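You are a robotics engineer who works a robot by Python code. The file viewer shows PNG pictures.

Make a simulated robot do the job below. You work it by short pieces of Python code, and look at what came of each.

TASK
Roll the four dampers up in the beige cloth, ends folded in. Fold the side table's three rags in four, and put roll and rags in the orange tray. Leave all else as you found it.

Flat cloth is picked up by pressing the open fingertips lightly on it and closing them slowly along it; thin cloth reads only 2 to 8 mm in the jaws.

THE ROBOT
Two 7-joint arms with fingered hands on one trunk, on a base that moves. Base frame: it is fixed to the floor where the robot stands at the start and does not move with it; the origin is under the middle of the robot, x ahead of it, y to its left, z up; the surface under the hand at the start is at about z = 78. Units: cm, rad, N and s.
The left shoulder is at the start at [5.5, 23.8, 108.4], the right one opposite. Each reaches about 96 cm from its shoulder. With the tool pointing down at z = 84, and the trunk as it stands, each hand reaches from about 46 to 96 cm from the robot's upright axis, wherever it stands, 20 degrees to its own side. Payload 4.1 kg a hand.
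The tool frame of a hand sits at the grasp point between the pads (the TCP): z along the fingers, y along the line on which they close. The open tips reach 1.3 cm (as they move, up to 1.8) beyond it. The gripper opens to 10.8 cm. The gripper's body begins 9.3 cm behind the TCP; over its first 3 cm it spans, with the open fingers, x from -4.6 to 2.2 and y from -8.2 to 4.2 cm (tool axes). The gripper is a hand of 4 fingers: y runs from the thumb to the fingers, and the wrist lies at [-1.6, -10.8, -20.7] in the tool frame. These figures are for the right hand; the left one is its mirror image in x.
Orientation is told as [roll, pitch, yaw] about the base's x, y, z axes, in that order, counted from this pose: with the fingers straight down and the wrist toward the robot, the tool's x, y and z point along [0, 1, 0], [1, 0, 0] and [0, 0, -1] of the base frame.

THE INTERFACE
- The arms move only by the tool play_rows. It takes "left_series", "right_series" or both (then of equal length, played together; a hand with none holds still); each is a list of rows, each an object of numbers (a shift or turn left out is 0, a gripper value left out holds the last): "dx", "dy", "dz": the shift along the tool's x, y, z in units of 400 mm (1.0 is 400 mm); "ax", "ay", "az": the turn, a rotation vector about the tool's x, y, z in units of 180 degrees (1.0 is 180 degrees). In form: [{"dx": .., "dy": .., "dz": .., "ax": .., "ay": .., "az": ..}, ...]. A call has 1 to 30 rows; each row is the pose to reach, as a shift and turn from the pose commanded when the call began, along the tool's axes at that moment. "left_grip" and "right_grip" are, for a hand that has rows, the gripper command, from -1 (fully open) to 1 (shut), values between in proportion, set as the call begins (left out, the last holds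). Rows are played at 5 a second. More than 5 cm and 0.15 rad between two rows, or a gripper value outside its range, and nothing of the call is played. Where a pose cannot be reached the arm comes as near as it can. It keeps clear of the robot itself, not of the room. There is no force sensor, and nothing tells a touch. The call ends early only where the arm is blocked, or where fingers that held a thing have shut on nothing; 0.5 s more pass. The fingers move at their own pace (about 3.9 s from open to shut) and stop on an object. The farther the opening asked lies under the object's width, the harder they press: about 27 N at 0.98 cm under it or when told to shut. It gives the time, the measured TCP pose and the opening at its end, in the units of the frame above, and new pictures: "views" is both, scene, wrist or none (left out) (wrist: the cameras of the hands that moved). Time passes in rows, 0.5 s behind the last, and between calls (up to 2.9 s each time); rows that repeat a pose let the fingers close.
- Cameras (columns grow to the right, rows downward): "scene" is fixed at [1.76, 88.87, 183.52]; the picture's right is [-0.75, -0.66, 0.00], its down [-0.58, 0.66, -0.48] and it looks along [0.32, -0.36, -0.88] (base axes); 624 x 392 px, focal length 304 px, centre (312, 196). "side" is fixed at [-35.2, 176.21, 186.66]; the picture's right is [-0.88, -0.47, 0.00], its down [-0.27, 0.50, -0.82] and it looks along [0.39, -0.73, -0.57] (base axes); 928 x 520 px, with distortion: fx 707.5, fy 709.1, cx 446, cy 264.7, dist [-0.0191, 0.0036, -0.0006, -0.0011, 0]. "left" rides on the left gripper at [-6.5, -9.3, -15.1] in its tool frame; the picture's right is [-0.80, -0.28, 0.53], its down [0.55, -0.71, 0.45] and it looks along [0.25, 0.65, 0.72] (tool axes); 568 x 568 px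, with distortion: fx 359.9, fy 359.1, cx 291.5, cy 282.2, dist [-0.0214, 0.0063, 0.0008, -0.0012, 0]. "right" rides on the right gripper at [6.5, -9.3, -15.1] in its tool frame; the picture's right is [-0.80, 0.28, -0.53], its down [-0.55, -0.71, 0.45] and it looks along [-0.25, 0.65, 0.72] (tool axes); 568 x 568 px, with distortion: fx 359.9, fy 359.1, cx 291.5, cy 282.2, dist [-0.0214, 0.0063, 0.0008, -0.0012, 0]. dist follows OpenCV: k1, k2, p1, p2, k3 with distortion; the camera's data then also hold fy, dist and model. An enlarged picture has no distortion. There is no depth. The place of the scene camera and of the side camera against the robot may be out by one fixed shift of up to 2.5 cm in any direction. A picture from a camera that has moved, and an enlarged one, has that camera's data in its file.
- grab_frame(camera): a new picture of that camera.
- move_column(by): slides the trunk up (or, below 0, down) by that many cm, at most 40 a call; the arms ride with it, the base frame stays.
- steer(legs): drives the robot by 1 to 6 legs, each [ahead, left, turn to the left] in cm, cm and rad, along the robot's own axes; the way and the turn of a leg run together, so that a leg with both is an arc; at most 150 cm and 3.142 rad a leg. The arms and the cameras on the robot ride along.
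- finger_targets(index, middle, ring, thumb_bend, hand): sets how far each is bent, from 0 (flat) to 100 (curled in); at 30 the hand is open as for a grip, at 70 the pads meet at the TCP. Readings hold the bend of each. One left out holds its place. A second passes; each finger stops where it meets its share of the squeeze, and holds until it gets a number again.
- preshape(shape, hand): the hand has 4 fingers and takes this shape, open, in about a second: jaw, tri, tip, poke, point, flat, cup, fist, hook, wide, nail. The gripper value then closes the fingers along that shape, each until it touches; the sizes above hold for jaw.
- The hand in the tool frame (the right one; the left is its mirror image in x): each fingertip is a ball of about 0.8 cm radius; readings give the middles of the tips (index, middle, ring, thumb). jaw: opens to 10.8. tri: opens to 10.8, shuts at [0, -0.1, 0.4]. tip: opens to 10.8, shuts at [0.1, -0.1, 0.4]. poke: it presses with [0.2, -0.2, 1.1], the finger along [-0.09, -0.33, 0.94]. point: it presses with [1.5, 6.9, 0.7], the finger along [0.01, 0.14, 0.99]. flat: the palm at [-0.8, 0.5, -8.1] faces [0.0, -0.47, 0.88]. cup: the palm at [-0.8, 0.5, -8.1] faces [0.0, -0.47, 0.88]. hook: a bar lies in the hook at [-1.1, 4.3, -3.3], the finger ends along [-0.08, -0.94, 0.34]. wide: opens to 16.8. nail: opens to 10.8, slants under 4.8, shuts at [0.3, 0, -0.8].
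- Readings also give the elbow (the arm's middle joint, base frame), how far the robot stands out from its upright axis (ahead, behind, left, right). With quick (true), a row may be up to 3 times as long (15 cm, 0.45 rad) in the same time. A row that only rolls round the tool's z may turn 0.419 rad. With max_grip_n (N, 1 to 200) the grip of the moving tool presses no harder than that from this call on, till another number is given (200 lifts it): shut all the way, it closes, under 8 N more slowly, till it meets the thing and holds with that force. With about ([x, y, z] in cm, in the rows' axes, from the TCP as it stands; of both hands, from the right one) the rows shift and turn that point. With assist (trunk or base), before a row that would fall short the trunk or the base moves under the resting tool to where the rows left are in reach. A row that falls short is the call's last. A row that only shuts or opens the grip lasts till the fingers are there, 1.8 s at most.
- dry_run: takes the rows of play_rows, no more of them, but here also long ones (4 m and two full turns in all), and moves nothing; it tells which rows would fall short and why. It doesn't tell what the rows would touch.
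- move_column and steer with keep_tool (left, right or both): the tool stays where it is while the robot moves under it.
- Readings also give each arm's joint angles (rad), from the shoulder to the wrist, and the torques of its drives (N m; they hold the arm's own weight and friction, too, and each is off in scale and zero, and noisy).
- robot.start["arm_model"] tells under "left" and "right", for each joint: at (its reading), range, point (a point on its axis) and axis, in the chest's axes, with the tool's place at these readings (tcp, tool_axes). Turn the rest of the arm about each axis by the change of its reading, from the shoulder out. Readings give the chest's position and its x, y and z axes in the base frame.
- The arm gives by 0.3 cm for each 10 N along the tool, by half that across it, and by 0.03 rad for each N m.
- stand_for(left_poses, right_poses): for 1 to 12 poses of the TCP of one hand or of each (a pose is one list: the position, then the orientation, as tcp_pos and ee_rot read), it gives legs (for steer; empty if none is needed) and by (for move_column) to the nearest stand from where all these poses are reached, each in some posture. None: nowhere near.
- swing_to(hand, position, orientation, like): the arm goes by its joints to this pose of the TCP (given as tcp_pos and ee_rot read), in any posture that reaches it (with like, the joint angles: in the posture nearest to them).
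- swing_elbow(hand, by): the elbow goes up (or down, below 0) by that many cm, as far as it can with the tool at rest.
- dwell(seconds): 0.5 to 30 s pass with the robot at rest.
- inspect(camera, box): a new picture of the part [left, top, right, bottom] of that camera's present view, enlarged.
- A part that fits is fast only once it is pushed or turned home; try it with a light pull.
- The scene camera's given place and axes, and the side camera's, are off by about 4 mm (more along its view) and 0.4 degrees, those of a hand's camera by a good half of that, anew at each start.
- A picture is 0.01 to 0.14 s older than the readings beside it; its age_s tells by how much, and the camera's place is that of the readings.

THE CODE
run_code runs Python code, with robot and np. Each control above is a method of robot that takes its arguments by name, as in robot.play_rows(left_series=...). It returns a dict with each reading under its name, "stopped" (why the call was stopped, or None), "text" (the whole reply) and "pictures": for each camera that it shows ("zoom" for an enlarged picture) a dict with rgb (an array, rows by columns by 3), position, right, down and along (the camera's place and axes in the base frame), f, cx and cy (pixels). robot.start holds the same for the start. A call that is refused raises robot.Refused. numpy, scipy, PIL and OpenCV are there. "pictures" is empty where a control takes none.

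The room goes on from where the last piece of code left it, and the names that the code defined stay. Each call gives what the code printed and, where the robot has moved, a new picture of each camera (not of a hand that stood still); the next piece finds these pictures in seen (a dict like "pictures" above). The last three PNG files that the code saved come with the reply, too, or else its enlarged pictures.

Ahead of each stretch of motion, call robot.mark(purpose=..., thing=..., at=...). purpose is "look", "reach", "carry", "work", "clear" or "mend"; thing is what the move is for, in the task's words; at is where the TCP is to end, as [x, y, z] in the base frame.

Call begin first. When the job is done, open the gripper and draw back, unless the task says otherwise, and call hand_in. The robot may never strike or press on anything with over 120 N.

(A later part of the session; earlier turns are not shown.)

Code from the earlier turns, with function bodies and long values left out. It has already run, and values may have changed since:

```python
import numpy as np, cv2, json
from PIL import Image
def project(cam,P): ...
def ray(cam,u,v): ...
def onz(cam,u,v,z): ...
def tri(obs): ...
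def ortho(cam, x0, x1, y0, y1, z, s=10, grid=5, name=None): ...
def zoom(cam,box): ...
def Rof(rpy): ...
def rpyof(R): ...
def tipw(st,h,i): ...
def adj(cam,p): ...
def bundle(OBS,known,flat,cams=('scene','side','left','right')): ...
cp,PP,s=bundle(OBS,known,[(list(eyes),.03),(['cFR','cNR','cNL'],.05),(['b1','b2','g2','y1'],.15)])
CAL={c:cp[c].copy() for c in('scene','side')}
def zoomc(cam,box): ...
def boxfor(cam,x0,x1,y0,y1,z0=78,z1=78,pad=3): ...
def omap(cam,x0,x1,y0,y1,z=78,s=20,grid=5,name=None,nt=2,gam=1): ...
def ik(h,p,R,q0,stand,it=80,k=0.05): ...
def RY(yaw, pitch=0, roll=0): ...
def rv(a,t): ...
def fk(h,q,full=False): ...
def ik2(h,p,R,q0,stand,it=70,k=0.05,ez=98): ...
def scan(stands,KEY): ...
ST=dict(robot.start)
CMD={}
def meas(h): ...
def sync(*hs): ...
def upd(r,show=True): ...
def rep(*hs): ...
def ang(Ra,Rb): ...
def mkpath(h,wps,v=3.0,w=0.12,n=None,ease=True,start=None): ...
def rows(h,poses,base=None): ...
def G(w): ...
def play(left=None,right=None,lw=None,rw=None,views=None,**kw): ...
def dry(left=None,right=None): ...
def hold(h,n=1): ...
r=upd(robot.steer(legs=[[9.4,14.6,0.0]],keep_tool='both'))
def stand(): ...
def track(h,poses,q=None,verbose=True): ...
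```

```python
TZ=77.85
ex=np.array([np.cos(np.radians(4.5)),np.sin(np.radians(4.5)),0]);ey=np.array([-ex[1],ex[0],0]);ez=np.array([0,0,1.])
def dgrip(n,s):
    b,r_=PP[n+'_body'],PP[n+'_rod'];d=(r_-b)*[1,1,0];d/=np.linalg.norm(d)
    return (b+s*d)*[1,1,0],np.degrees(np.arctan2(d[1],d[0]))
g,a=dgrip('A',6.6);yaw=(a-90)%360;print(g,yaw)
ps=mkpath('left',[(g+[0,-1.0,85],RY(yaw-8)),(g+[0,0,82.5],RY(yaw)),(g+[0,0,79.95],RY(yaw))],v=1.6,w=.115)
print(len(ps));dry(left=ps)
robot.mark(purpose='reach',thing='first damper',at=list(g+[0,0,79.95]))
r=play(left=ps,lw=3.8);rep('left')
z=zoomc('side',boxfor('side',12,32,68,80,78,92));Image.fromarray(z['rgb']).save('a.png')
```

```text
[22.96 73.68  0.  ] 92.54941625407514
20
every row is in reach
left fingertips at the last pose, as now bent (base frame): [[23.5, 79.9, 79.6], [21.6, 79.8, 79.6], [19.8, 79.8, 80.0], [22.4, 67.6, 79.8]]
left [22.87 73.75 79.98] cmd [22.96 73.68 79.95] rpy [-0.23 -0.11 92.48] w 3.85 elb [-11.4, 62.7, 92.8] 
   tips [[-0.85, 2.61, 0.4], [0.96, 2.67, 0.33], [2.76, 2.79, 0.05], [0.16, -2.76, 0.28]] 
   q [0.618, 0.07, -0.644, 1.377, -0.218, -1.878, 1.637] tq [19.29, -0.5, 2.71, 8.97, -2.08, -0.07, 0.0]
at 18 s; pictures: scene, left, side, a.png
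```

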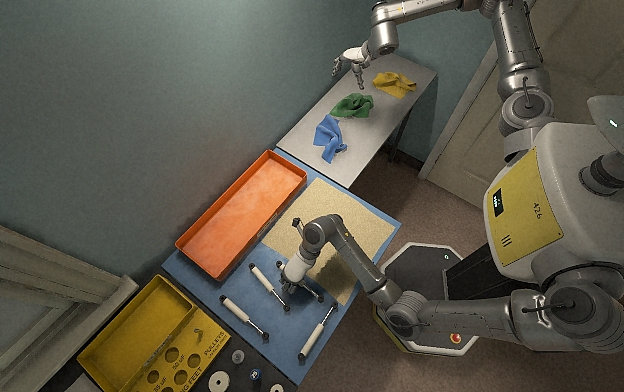

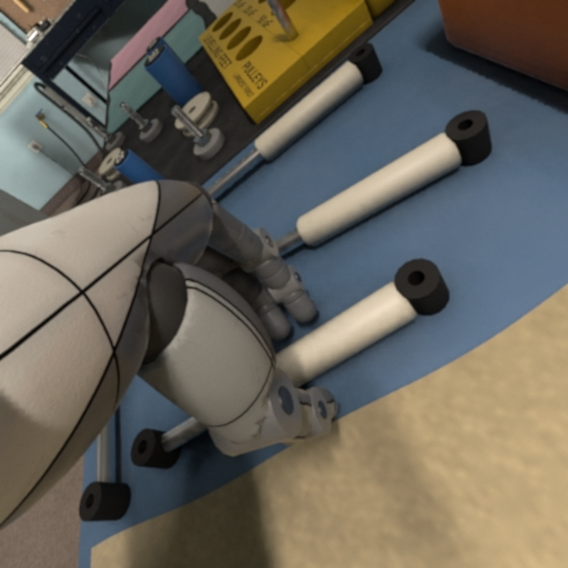

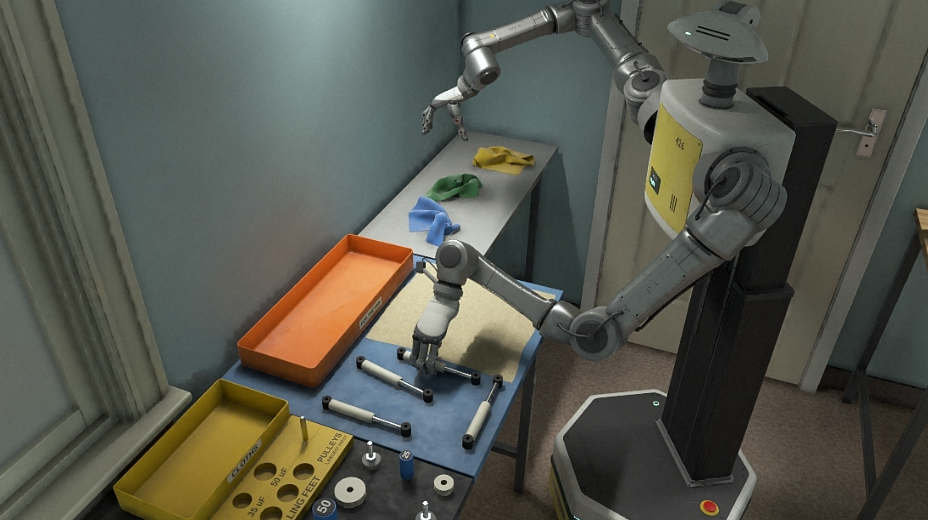

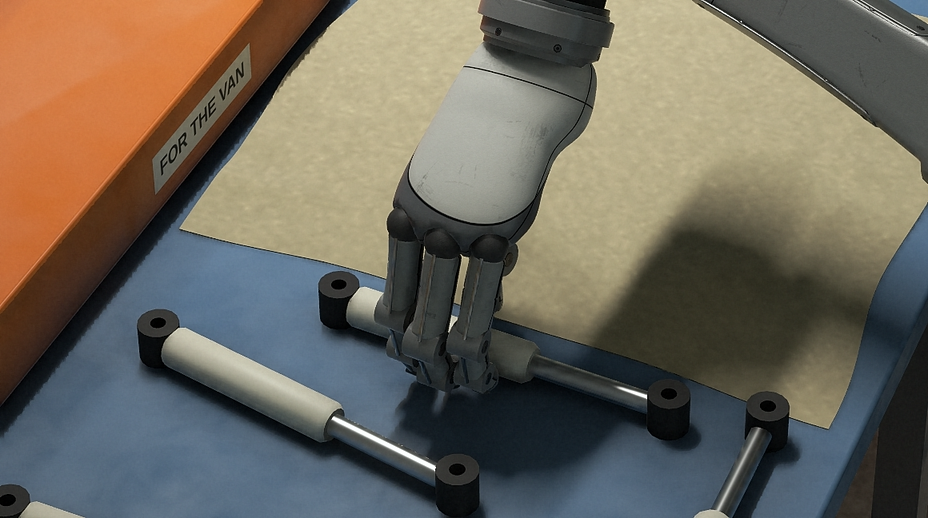

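```python
R_=CMD['left'][1]
r=play(left=[(g+[0,0,79.5],R_),(g+[0,0,79.3],R_),(g+[0,0,79.3],R_)])
r=play(left=hold('left',1),lw=0,max_grip_n=15);rep('left')
C0=np.array([21.35,53.15,0])
pA=C0-2.35*ex-2.5*ey
robot.mark(purpose='carry',thing='first damper',at=list(pA+[0,0,79.5]))
ps=mkpath('left',[(g+[0,-.3,82.5],R_),((g+pA)/2+[0,0,85],RY(48)),(pA+[0,.5,83],RY(6)),(pA+[0,0,81.0],RY(4.5))],v=2.2,w=.12)
if ST['left_width']>1.5:
    r=play(left=ps);rep('left')
z=zoomc('side',boxfor('side',10,30,40,66,78,90));Image.fromarray(z['rgb']).save('a.png')
```

```text
left [22.85 73.74 79.39] cmd [22.96 73.68 79.3 ] rpy [-0.11  0.   92.48] w 1.43 elb [-11.6, 62.9, 92.8] 
   tips [[-0.79, 1.31, 0.38], [0.94, 1.32, 0.47], [2.73, 1.29, -0.01], [0.13, -1.9, 0.36]] 
   q [0.618, 0.079, -0.66, 1.368, -0.204, -1.869, 1.655] tq [19.27, -0.65, 2.09, 8.19, -1.89, 0.04, -0.1]
at 21 s; pictures: scene, left, side, a.png
```

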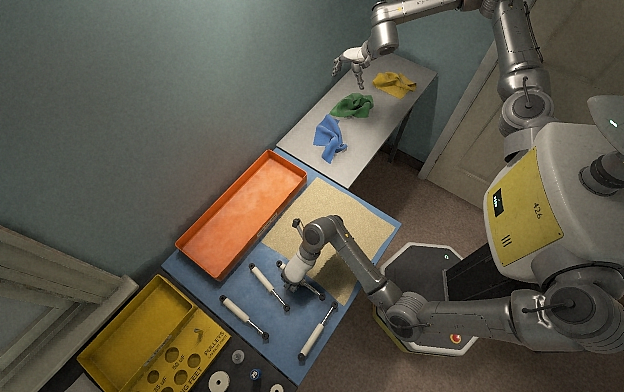

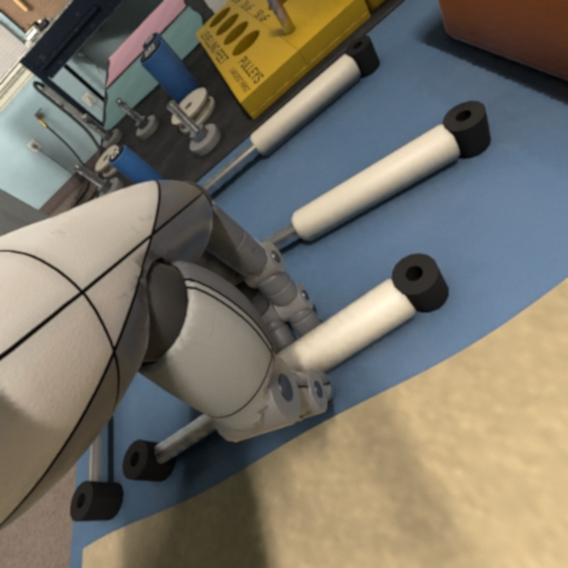

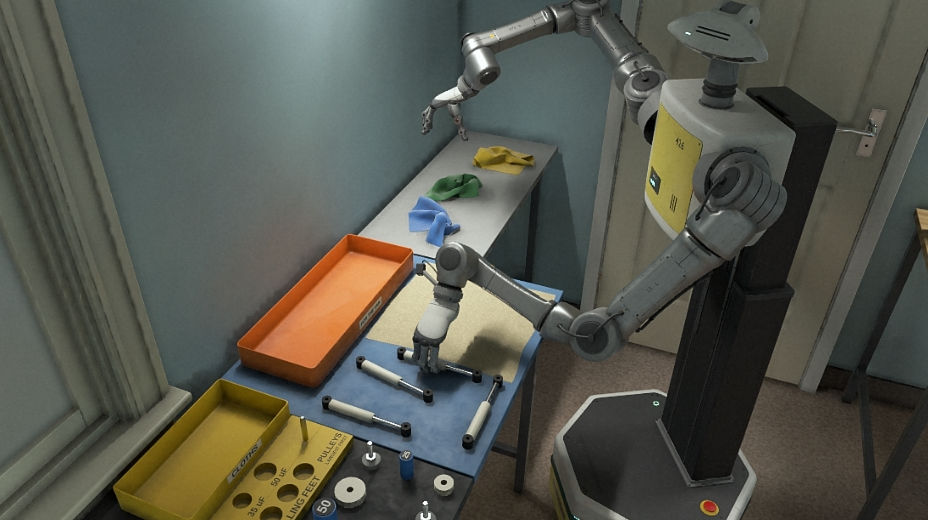

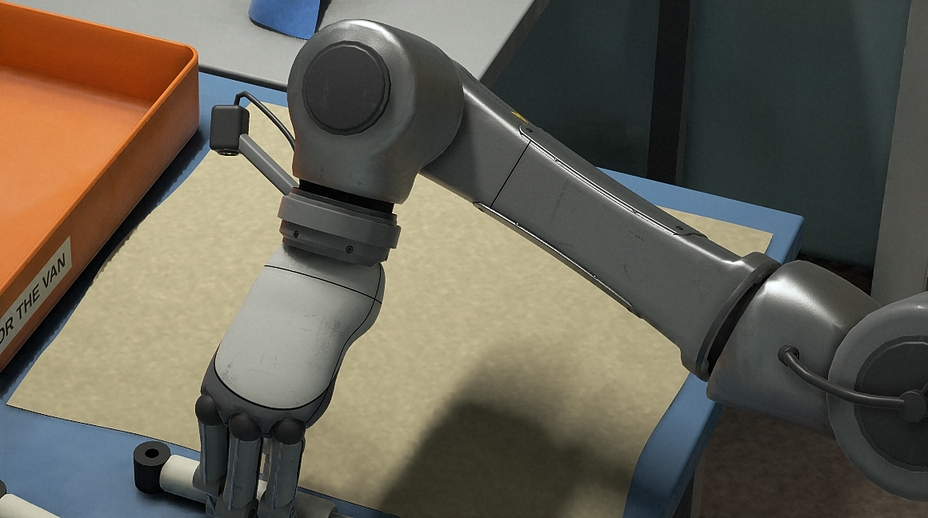

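```python
for h in('left','right'):
    # hand-camera correction, kept in the tool frame
    Rt=Rof(robot.start[h+'_ee_rot']);CAL[h+'_t']=np.r_[Rt.T@cp[h][:3],Rt.T@cp[h][3:]]
def fixc(name,c):
    if name in('scene','side'): return adj(c,CAL[name])
    Rt=meas(name)[1];p=CAL[name+'_t'];return adj(c,np.r_[Rt@p[:3],Rt@p[3:]])
def zoomc(cam,box): return fixc(cam,zoom(cam,box))
def grab(cam): return fixc(cam,robot.grab_frame(camera=cam)['pictures'][cam])
c=grab('left')
print(onz(c,414,271,80.02),onz(c,133,463,80.02),onz(c,464,114,80.02),PP['A_body'],PP['A_rod'],PP['B_body'])
r=play(left=ps);rep('left')
z=zoomc('side',boxfor('side',10,30,40,66,78,86));Image.fromarray(z['rgb']).save('a.png')
z2=zoomc('scene',boxfor('scene',10,30,40,66,78,86));Image.fromarray(z2['rgb']).save('b.png')
```

```text
[29.78 73.89 80.02] [11.44 72.21 80.02] [36.26 80.74 80.02] [29.55 73.97 80.03] [11.38 73.17 80.02] [35.96 80.63 80.02]
left [19.08 50.52 81.1 ] cmd [19.2  50.47 81.  ] rpy [ 0.   -0.23  4.7 ] w 1.4 elb [-19.9, 67.4, 90.7] 
   tips [[-0.9, 1.3, 0.37], [0.95, 1.34, 0.39], [2.85, 1.26, -0.03], [0.13, -1.9, 0.36]] 
   q [0.494, 0.298, -1.072, 2.019, 0.129, -1.452, 0.798] tq [13.76, -0.8, 4.5, 8.5, -1.95, 0.9, 0.01]
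at 25 s; pictures: scene, left, side, a.png, b.png
```

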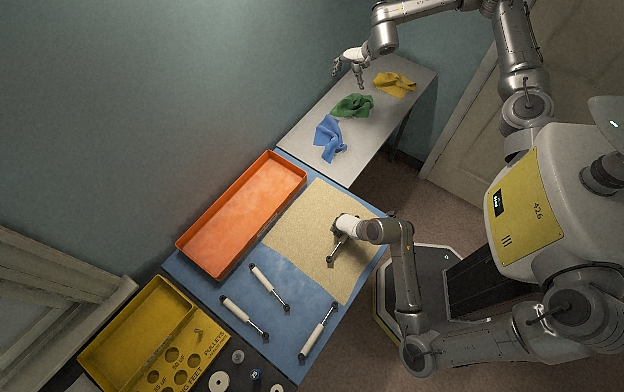

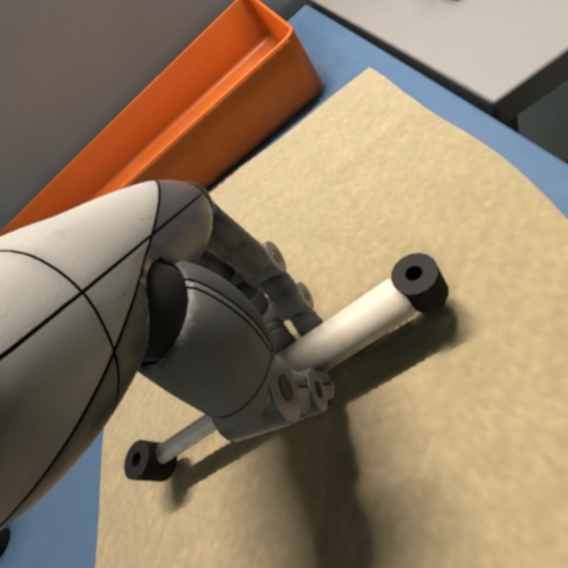

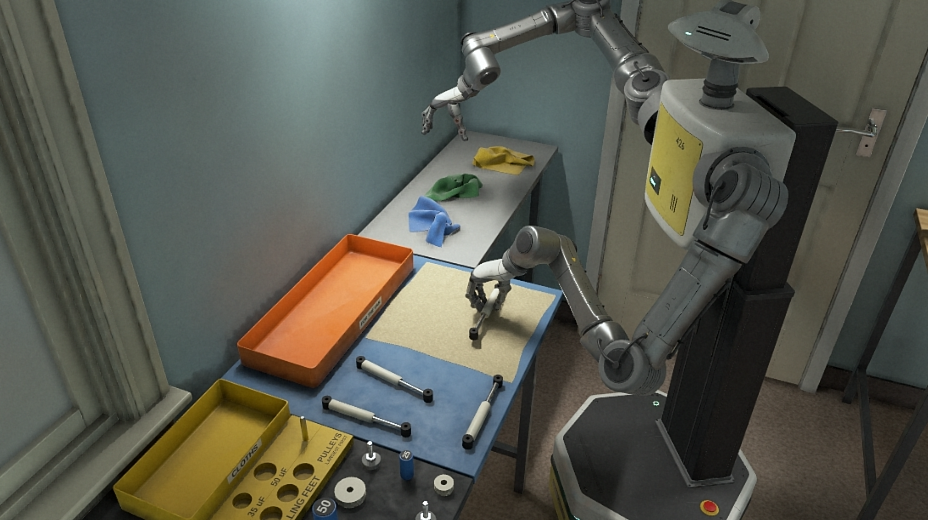

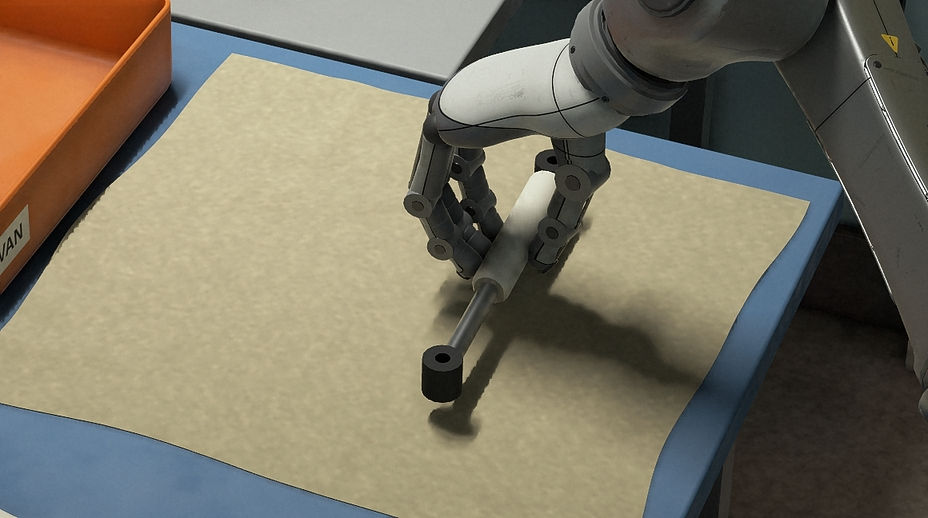

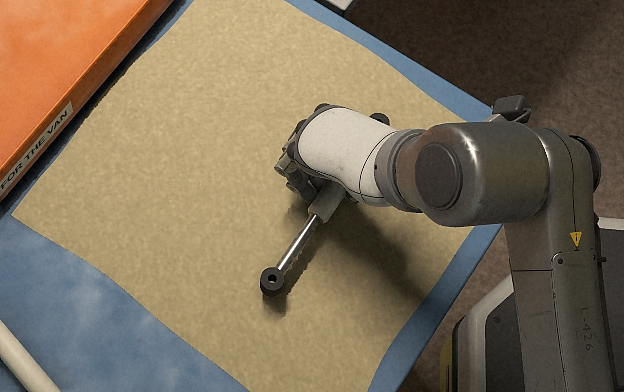

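```python
c=grab('left')
eb,rb=tri([(c,413.5,272),(z,547,159)]);er,rr=tri([(c,134,461),(z,442,357.5),(z2,272,279)]);print(eb,rb,er,rr)
def place_pose(eb,er,ctr,dirdeg,h='left'):
    """pose of the hand that brings the held damper's middle to ctr(xy), its body-to-rod direction to dirdeg"""
    p,R=meas(h);off=CMD[h][0]-p
    cur=np.degrees(np.arctan2(*(er-eb)[1::-1]));d=(dirdeg-cur+180)%360-180
    Rz=rv(ez,np.radians(d));m=(eb+er)/2
    pn=np.array([ctr[0],ctr[1],0])+Rz@((p-m)*[1,1,0])+off*[1,1,0]
    return pn,Rz@CMD[h][1],d
pn,Rn,d=place_pose(eb,er,C0-2.35*ex,94.5);print(pn,d)
r=play(left=mkpath('left',[(pn+[0,0,80.2],Rn),(pn+[0,0,79.45],Rn)],n=6));rep('left')
r=play(left=hold('left',1),lw=3.6)
g,a=dgrip('B',6.6);yaw=(a-90)%360;print(g,yaw)
robot.mark(purpose='reach',thing='second damper',at=list(g+[0,0,79.3]))
ps=mkpath('left',[(pn+[0,0,82.5],Rn),((g+pn)/2+[0,0,85],RY(42)),(g+[0,-.3,83],RY(yaw)),(g+[0,0,79.3],RY(yaw))],v=2.4,w=.12)
r=play(left=ps);rep('left')
z=zoomc('side',boxfor('side',10,30,40,66,78,82));Image.fromarray(z['rgb']).save('a.png')
```

```text
[19.93 43.54 81.54] [0.15 0.15] [17.49 61.78 81.68] [0.08 0.03 0.05]
[19.38 50.76  0.  ] -3.1253450639065363
left [19.27 50.8  79.53] cmd [19.38 50.76 79.45] rpy [0.11 0.11 1.49] w 1.4 elb [-20.3, 68.0, 90.8] 
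   tips [[-0.9, 1.3, 0.37], [0.95, 1.34, 0.39], [2.85, 1.26, -0.03], [0.13, -1.9, 0.36]] 
   q [0.494, 0.318, -1.079, 1.988, 0.161, -1.384, 0.75] tq [14.47, -1.42, 4.56, 8.88, -1.8, 0.88, 0.05]
[29.4  81.31  0.  ] 84.10072814451226
left [29.28 81.42 79.42] cmd [29.4  81.31 79.3 ] rpy [ 0.   -0.11 84.11] w 3.5 elb [-7.3, 66.5, 97.9] 
   tips [[-0.94, 2.52, 0.42], [1.07, 2.51, 0.43], [2.85, 2.67, 0.07], [0.12, -2.63, 0.32]] 
   q [0.803, 0.129, -0.654, 1.054, -0.054, -1.581, 1.536] tq [22.76, 1.49, 2.19, 6.64, -2.02, 0.12, 0.06]
at 32 s; pictures: scene, left, side, a.png
```

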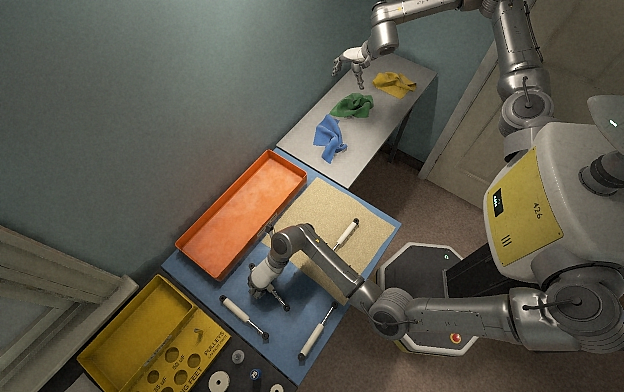

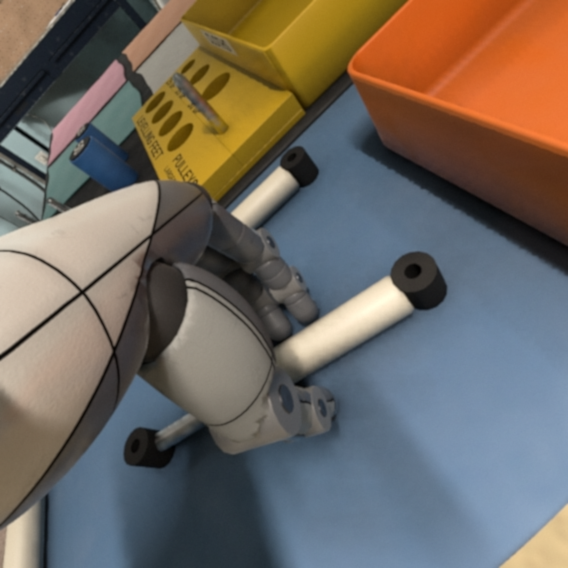

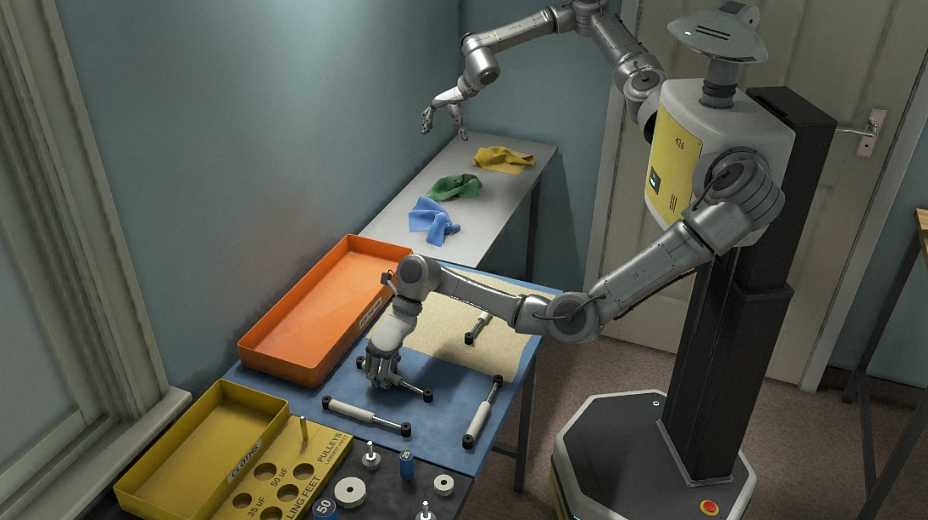

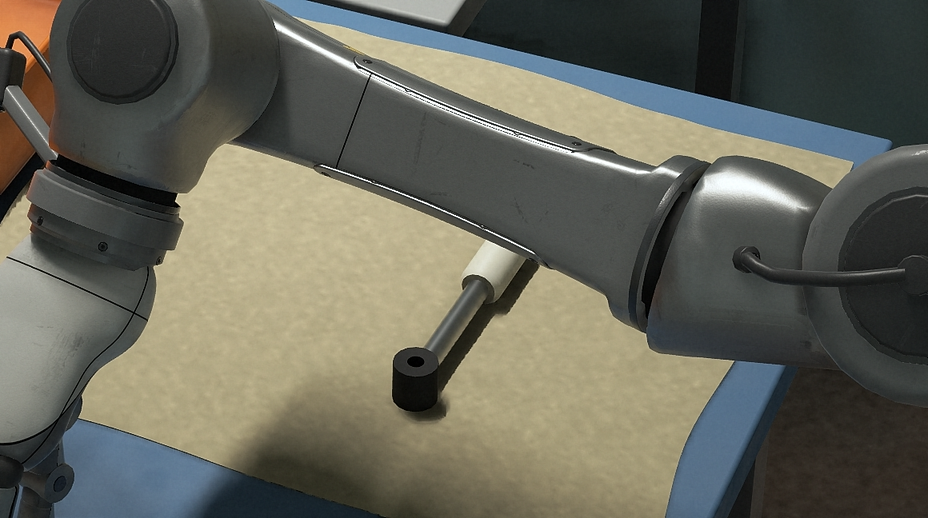

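```python
print(onz(z,415,361,80.1))
r=play(left=hold('left',1),lw=0,max_grip_n=15);print(ST['left_width'])
R_=CMD['left'][1]
pB=pn+4.6*ex
robot.mark(purpose='carry',thing='second damper',at=list(pB+[0,0,79.5]))
ps=mkpath('left',[(g+[0,-.3,82.8],R_),((g+pB)/2+[0,0,85.5],RY(43)),(pB+[0,.5,84],RY(3)),(pB+[0,0,81.6],RY(1.5))],v=2.4,w=.12)
if ST['left_width']>1.0: r=play(left=ps);rep('left')
z=zoomc('side',boxfor('side',14,28,42,64,78,83));Image.fromarray(z['rgb']).save('a.png')
z2=zoomc('scene',boxfor('scene',14,28,42,64,78,83));Image.fromarray(z2['rgb']).save('b.png')
```

```text
[18.56 62.07 80.1 ]
1.55
left [23.83 51.17 81.64] cmd [23.97 51.12 81.6 ] rpy [0.11 0.   1.72] w 1.52 elb [-16.0, 68.1, 92.8] 
   tips [[-0.91, 1.43, 0.41], [1.01, 1.33, 0.34], [2.81, 1.31, 0.14], [0.04, -1.76, 0.28]] 
   q [0.6, 0.271, -1.051, 1.894, 0.234, -1.381, 0.754] tq [16.08, -1.02, 4.89, 8.68, -1.94, 0.9, -0.02]
at 38 s; pictures: scene, left, side, a.png, b.png
```

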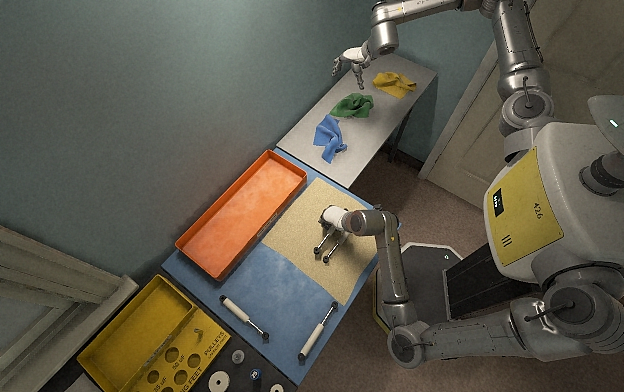

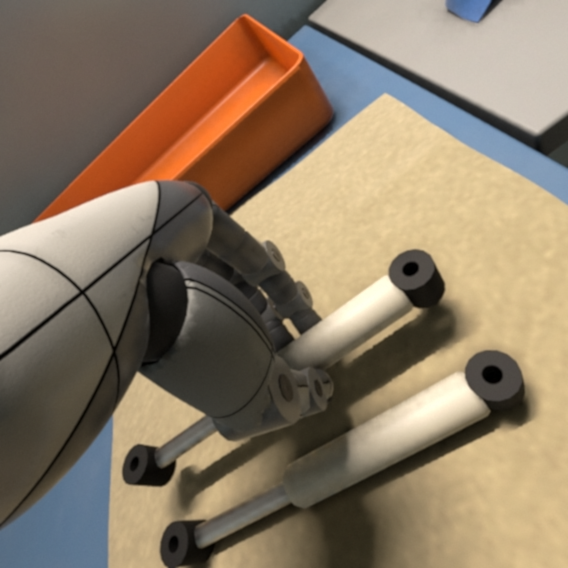

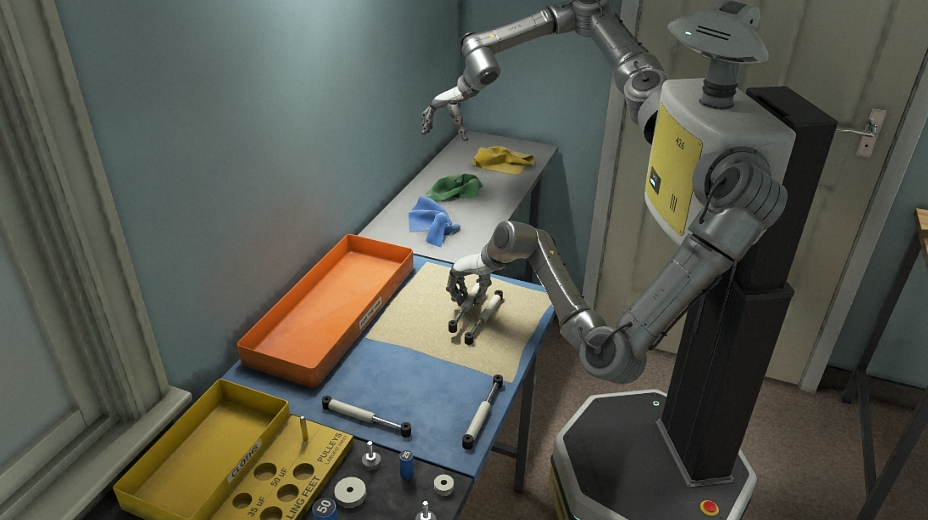

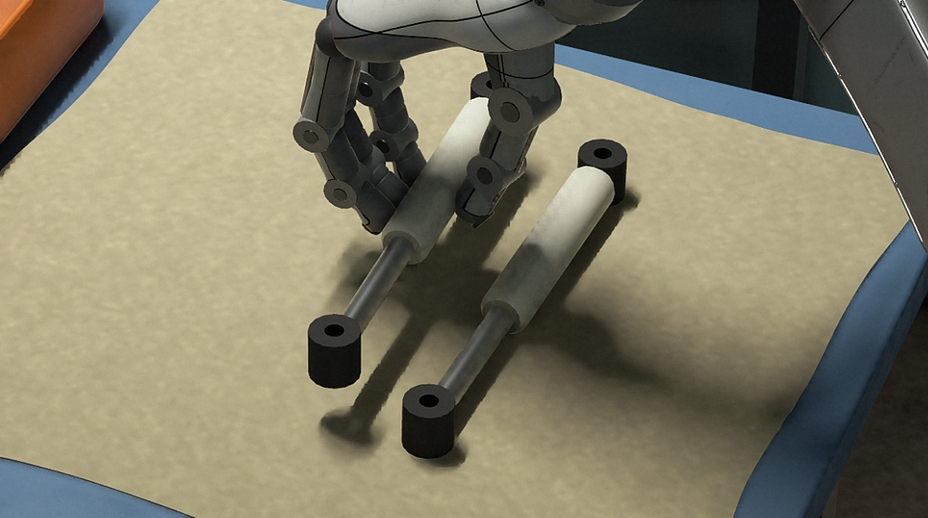

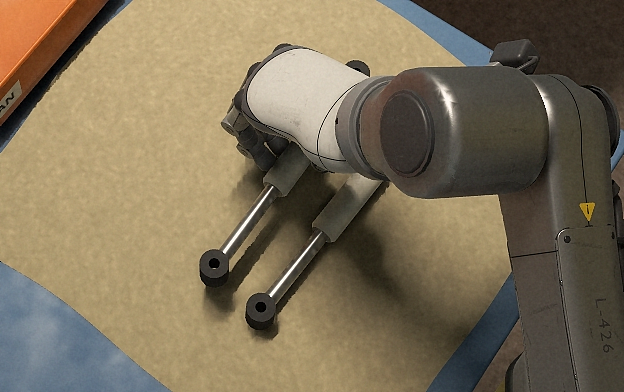

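```python
c=grab('left')
Ab,r1=tri([(c,492.5,374.5),(z,602.5,153)]);Ar,r2=tri([(c,173,544),(z,428.5,401),(z2,261.5,307)])
eb,r3=tri([(c,410,269),(z,489,85)]);er,r4=tri([(c,132,465.5),(z,334,329.5),(z2,214.5,263.5)])
print(Ab,r1,Ar,r2);print(eb,r3,er,r4)
print('A dir',np.degrees(np.arctan2(*(Ar-Ab)[1::-1])),'mid',(Ab+Ar)/2,'len',np.linalg.norm(Ar-Ab))
print('B dir',np.degrees(np.arctan2(*(er-eb)[1::-1])),'mid',(eb+er)/2)
```

```text
[19.33 43.82 80.  ] [0.05 0.05] [18.52 62.04 80.07] [0.03 0.03 0.02]
[24.56 44.23 81.98] [0.1 0.1] [22.54 62.44 82.41] [0.07 0.02 0.05]
A dir 92.55910373016667 mid [18.93 52.93 80.03] len 18.23899662971045
B dir 96.32488760970635 mid [23.55 53.34 82.2 ]
at 38 s; pictures: none, as the robot has not moved
```

```python
bx=np.array([np.cos(np.radians(2.6)),np.sin(np.radians(2.6)),0]);by=np.array([-bx[1],bx[0],0])
Am=(Ab+Ar)/2
pn,Rn,d=place_pose(eb,er,Am+4.6*bx,94.4);print(pn,d)
r=play(left=mkpath('left',[(pn+[0,0,80.5],Rn),(pn+[0,0,79.45],Rn)],n=6))
r=play(left=hold('left',1),lw=2.8);rep('left')
g,a=dgrip('D',5.4);yaw=(a+90);print(g,yaw)
robot.mark(purpose='reach',thing='third damper',at=list(g+[0,0,79.55]))
r=play(left=mkpath('left',[(pn+[0,0,82.6],Rn)],n=4,ease=False))
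ps=mkpath('left',[((g+pn)/2+[0,0,85.5],RY(4)),(g+[.3,-.5,83],RY(yaw)),(g+[0,0,79.55],RY(yaw))],v=3,w=.12)
r=play(left=ps,lw=3.6);rep('left')
z=zoomc('side',boxfor('side',14,28,42,64,78,83));Image.fromarray(z['rgb']).save('a.png')
z2=zoomc('scene',boxfor('scene',14,28,42,64,78,83));Image.fromarray(z2['rgb']).save('b.png')
```

```text
[23.87 50.91  0.  ] -1.9248876097063317
left [23.7  50.99 79.58] cmd [23.87 50.91 79.45] rpy [ 0.11  0.17 -0.4 ] w 2.83 elb [-16.6, 68.0, 92.5] 
   tips [[-0.86, 2.2, 0.48], [1.07, 2.1, 0.42], [2.85, 2.22, 0.11], [0.11, -2.38, 0.24]] 
   q [0.585, 0.278, -1.07, 1.857, 0.236, -1.319, 0.723] tq [16.0, -1.52, 4.86, 8.02, -1.86, 0.76, 0.03]
[ 5.44 84.38  0.  ] 6.034620623823486
left [ 5.29 84.42 79.62] cmd [ 5.44 84.38 79.55] rpy [-0.29  0.    6.19] w 3.6 elb [-39.9, 81.1, 101.5] 
   tips [[-0.87, 2.56, 0.42], [0.99, 2.59, 0.36], [2.83, 2.55, 0.09], [0.23, -2.61, 0.25]] 
   q [0.293, 0.963, -0.632, 1.977, 0.744, -0.932, 0.328] tq [13.41, 10.38, 7.39, 5.54, -1.61, 0.81, 0.11]
at 46 s; pictures: scene, left, side, a.png, b.png
```

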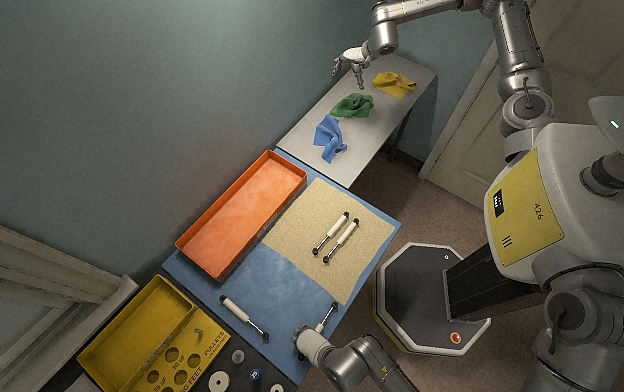

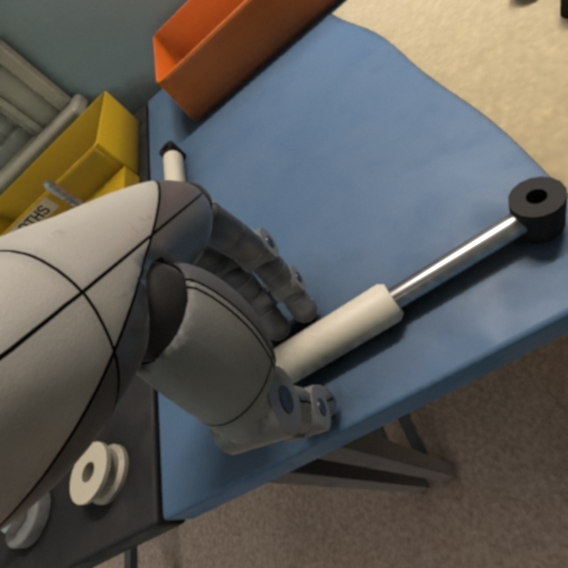

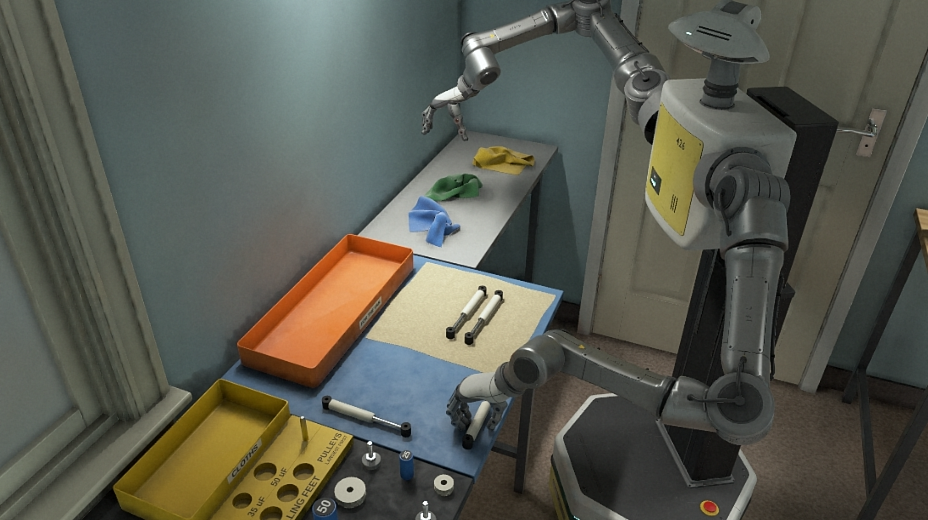

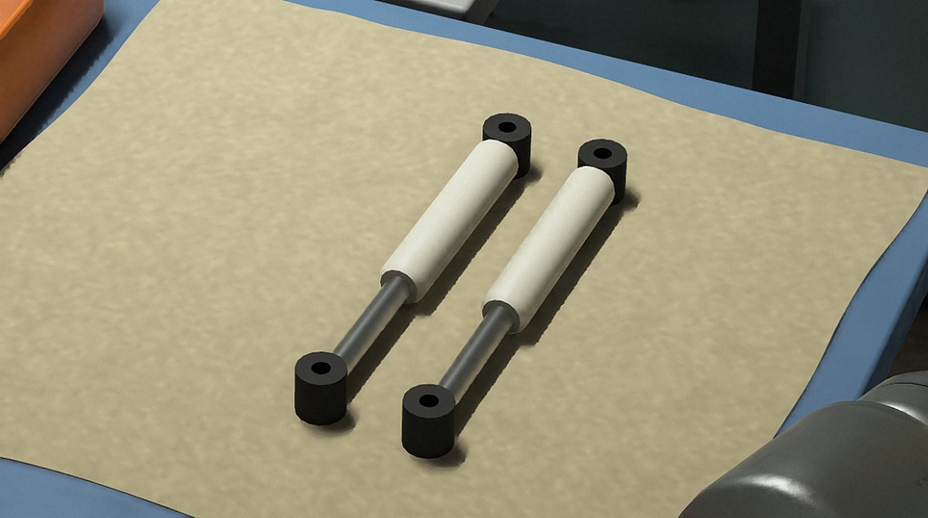

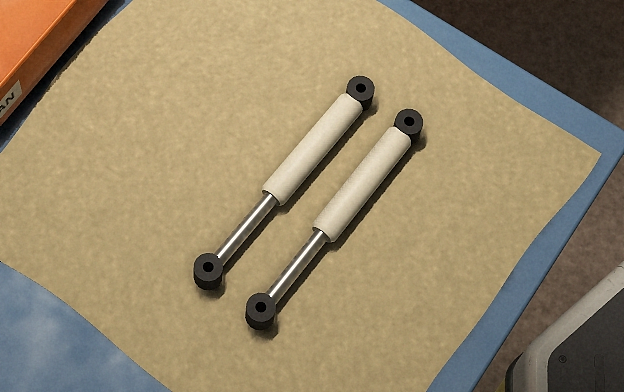

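```python
Bb,r1=tri([(z,507,126.5),(z2,360.5,88)]);Br,r2=tri([(z,320.5,368),(z2,208,267)])
Ab,r1=tri([(z,602.5,153),(z2,408.5,121.5)]);Ar,r2=tri([(z,428.5,401),(z2,261,307)]);print(Ab,Ar,Bb,Br,np.linalg.norm(Ab-Bb),np.linalg.norm(Ar-Br))
Sm=(Ab+Ar+Bb+Br)/4;Sdir=np.degrees(np.arctan2(*(Ar+Br-Ab-Bb)[1::-1]));print(Sm,Sdir)
r=play(left=hold('left',1),lw=0,max_grip_n=15);print(ST['left_width'])
R_=CMD['left'][1]
pD=Sm*[1,1,0]+3.7*by+.35*bx
robot.mark(purpose='carry',thing='third damper',at=list(pD+[0,0,80.5]))
ps=mkpath('left',[(g+[0.2,0,82.8],R_),((g+pD)/2+[0,0,86],RY(3)),(pD+[-.3,.5,85],RY(0.5)),(pD+[0,0,83.2],RY(0))],v=2.6,w=.12)
if ST['left_width']>1.0: r=play(left=ps);rep('left')
z=zoomc('side',boxfor('side',14,28,42,64,78,83));Image.fromarray(z['rgb']).save('a.png')
z2=zoomc('scene',boxfor('scene',14,28,42,64,78,83));Image.fromarray(z2['rgb']).save('b.png')
```

```text
[19.39 43.92 80.07] [18.55 62.03 80.04] [23.8  44.13 80.07] [23.24 62.31 80.08] 4.415639315801868 4.693040097954049
[21.25 53.1  80.06] 92.20139492953385
1.5
left [21.31 56.82 83.32] cmd [21.43 56.81 83.2 ] rpy [0.   0.11 0.11] w 1.4 elb [-19.2, 72.4, 94.2] 
   tips [[-0.91, 1.31, 0.37], [0.96, 1.47, 0.4], [2.79, 1.29, 0.02], [0.08, -1.83, 0.34]] 
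   q [0.59, 0.412, -0.979, 1.998, 0.346, -1.365, 0.681] tq [16.79, 1.75, 4.53, 8.23, -1.87, 0.88, 0.04]
at 52 s; pictures: scene, left, side, a.png, b.png
```

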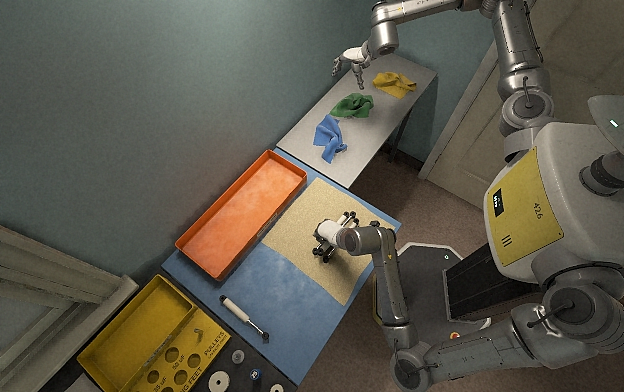

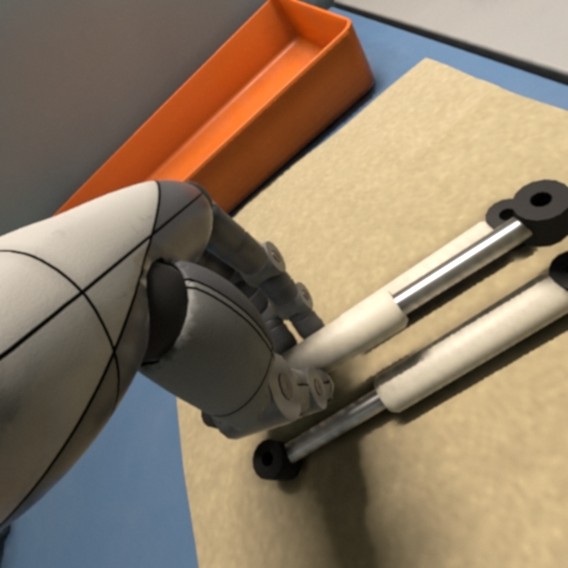

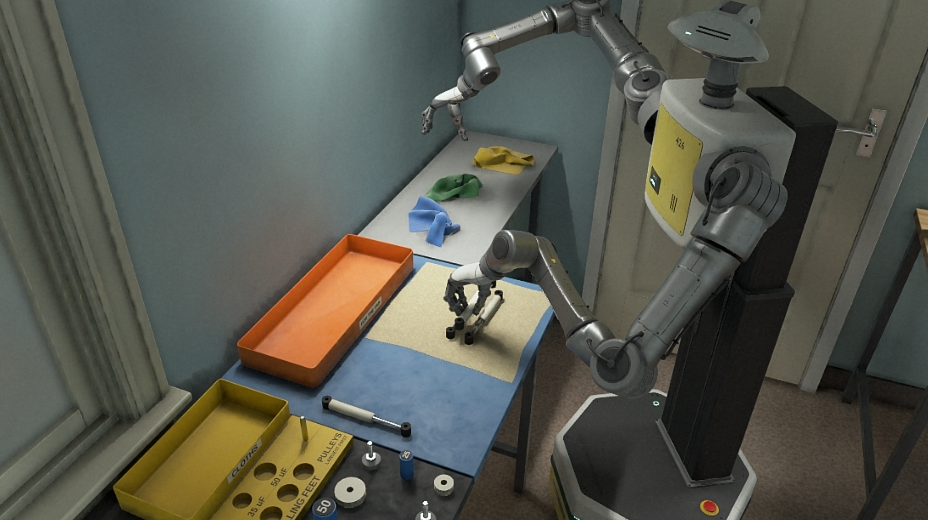

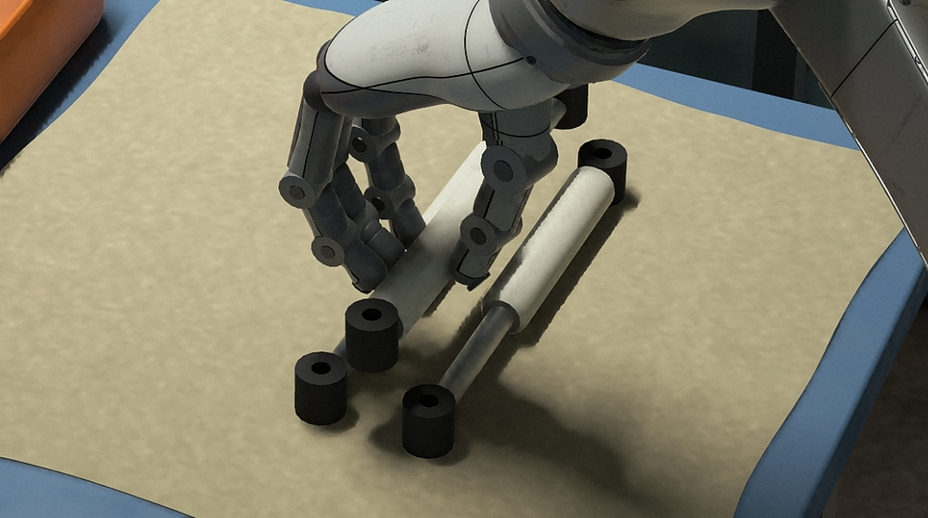

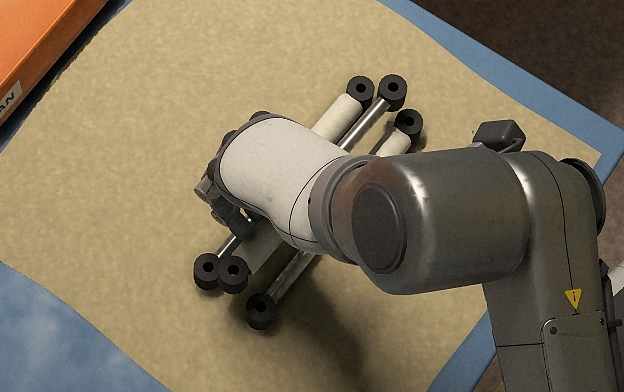

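```python
c=grab('left')
eb,r3=tri([(z,371.5,314),(z2,232.5,269)]);er,r4=tri([(c,541,199.5),(z2,393,86.5)]);print(eb,r3,er,r4,np.degrees(np.arctan2(*(er-eb)[1::-1])))
pn,Rn,d=place_pose(eb,er,Sm,Sdir-180);print(pn,d)
if abs(d)<4 and np.linalg.norm((pn-CMD['left'][0])[:2])<1:
    r=play(left=mkpath('left',[(pn+[0,0,82.4],Rn),(pn+[0,0,80.45],Rn)],n=7));rep('left')
    r=play(left=hold('left',1),lw=2.8);rep('left')
z=zoomc('side',boxfor('side',14,28,42,64,78,83));Image.fromarray(z['rgb']).save('a.png')
```

```text
[21.12 62.17 83.56] [0.05 0.05] [21.45 43.78 83.15] [0.02 0.02] -88.95695717841355
[21.31 56.93  0.  ] 1.158352107947394
left [21.16 56.98 80.59] cmd [21.31 56.93 80.45] rpy [0.11 0.23 1.09] w 1.4 elb [-20.1, 71.9, 93.4] 
   tips [[-0.91, 1.31, 0.37], [0.96, 1.47, 0.4], [2.67, 1.21, 0.03], [0.08, -1.83, 0.34]] 
   q [0.56, 0.412, -1.005, 1.951, 0.304, -1.307, 0.695] tq [15.21, 0.92, 4.54, 7.72, -1.65, 0.69, -0.02]
left [21.16 56.98 80.57] cmd [21.31 56.93 80.45] rpy [0.   0.23 1.09] w 2.8 elb [-20.1, 71.9, 93.4] 
   tips [[-0.94, 2.05, 0.37], [0.99, 2.31, 0.35], [2.8, 2.25, 0.04], [0.12, -2.3, 0.35]] 
   q [0.56, 0.412, -1.005, 1.951, 0.304, -1.307, 0.695] tq [15.9, 2.05, 5.12, 8.38, -1.77, 0.63, 0.0]
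at 55 s; pictures: scene, left, side, a.png
```

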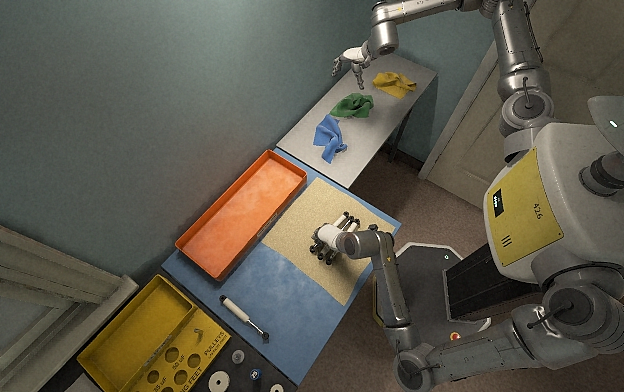

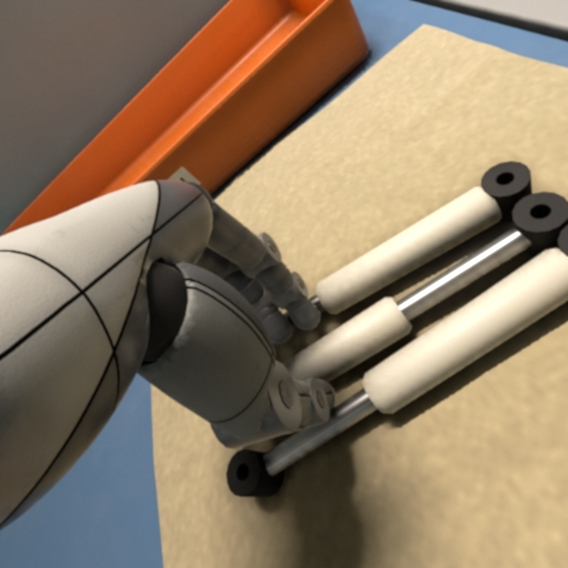

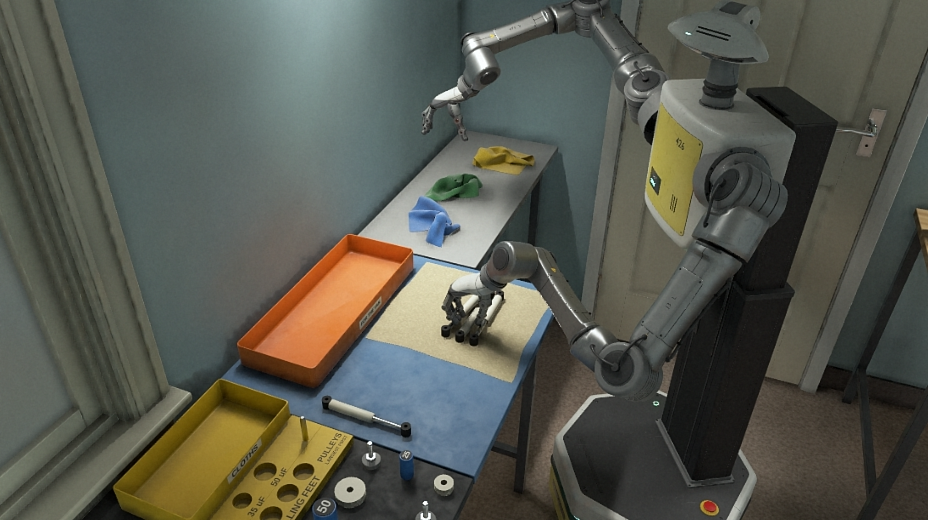

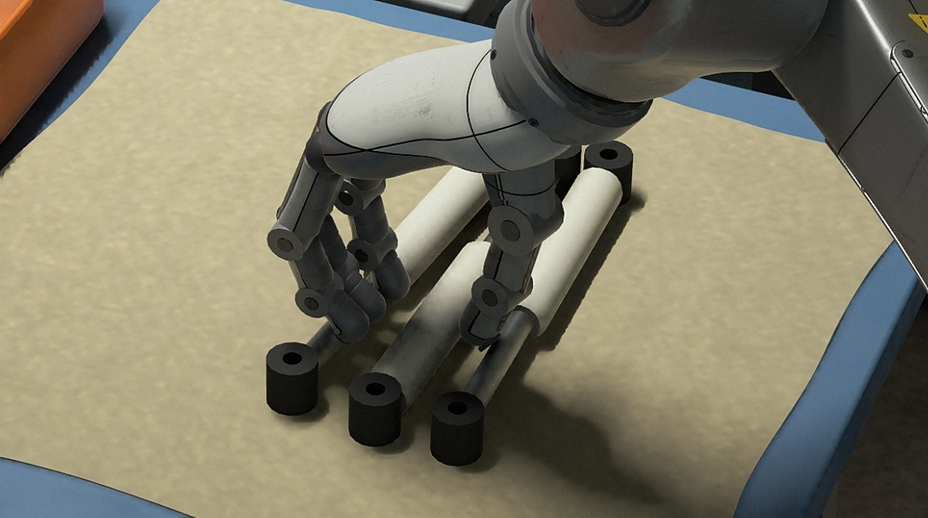

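```python
print([onz(z,*p,80.06) for p in((291.5,358),(374.5,388.5),(457,407.5),(608.5,154))])
p_,R_=CMD['left']
robot.mark(purpose='mend',thing='the row of dampers',at=list(p_*[1,1,0]+[0,0,79.3]))
r=play(left=[(p_+[0,0,.7],R_),(p_+[0,0,1.1],R_)])
p2=p_*[1,1,0]+[0,0.3,0]
r=play(left=[(p2+[0,0,81.55],R_)]*8+mkpath('left',[(p2+[0,0,79.25],R_)],n=5,start=(p2+[0,0,81.55],R_)),lw=8.8);rep('left')
r=play(left=hold('left',9),lw=4.6,max_grip_n=6);rep('left')
z=zoomc('side',boxfor('side',14,28,42,64,78,83));Image.fromarray(z['rgb']).save('a.png')
```

```text
[array([24.55, 62.29, 80.06]), array([20.77, 62.39, 80.06]), array([17.38, 61.88, 80.06]), array([19.1 , 43.83, 80.06])]
left [21.23 57.28 79.45] cmd [21.31 57.23 79.25] rpy [0.   0.11 1.09] w 9.05 elb [-20.4, 71.7, 93.1] 
   tips [[-0.89, 5.03, 0.42], [1.0, 5.1, 0.42], [2.76, 5.19, 0.09], [0.62, -5.11, 0.3]] 
   q [0.548, 0.41, -1.009, 1.925, 0.295, -1.278, 0.684] tq [15.16, 1.27, 4.2, 7.03, -1.44, 0.69, -0.05]
left [21.18 57.26 79.48] cmd [21.31 57.23 79.25] rpy [0.   0.   1.09] w 4.55 elb [-20.5, 71.7, 93.1] 
   tips [[-0.93, 3.25, 0.55], [0.97, 3.17, 0.55], [2.77, 3.22, 0.0], [0.32, -3.38, 0.42]] 
   q [0.546, 0.41, -1.009, 1.927, 0.291, -1.274, 0.684] tq [14.89, 1.04, 4.33, 6.84, -1.52, 0.64, 0.04]
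at 62 s; pictures: scene, left, side, a.png
```

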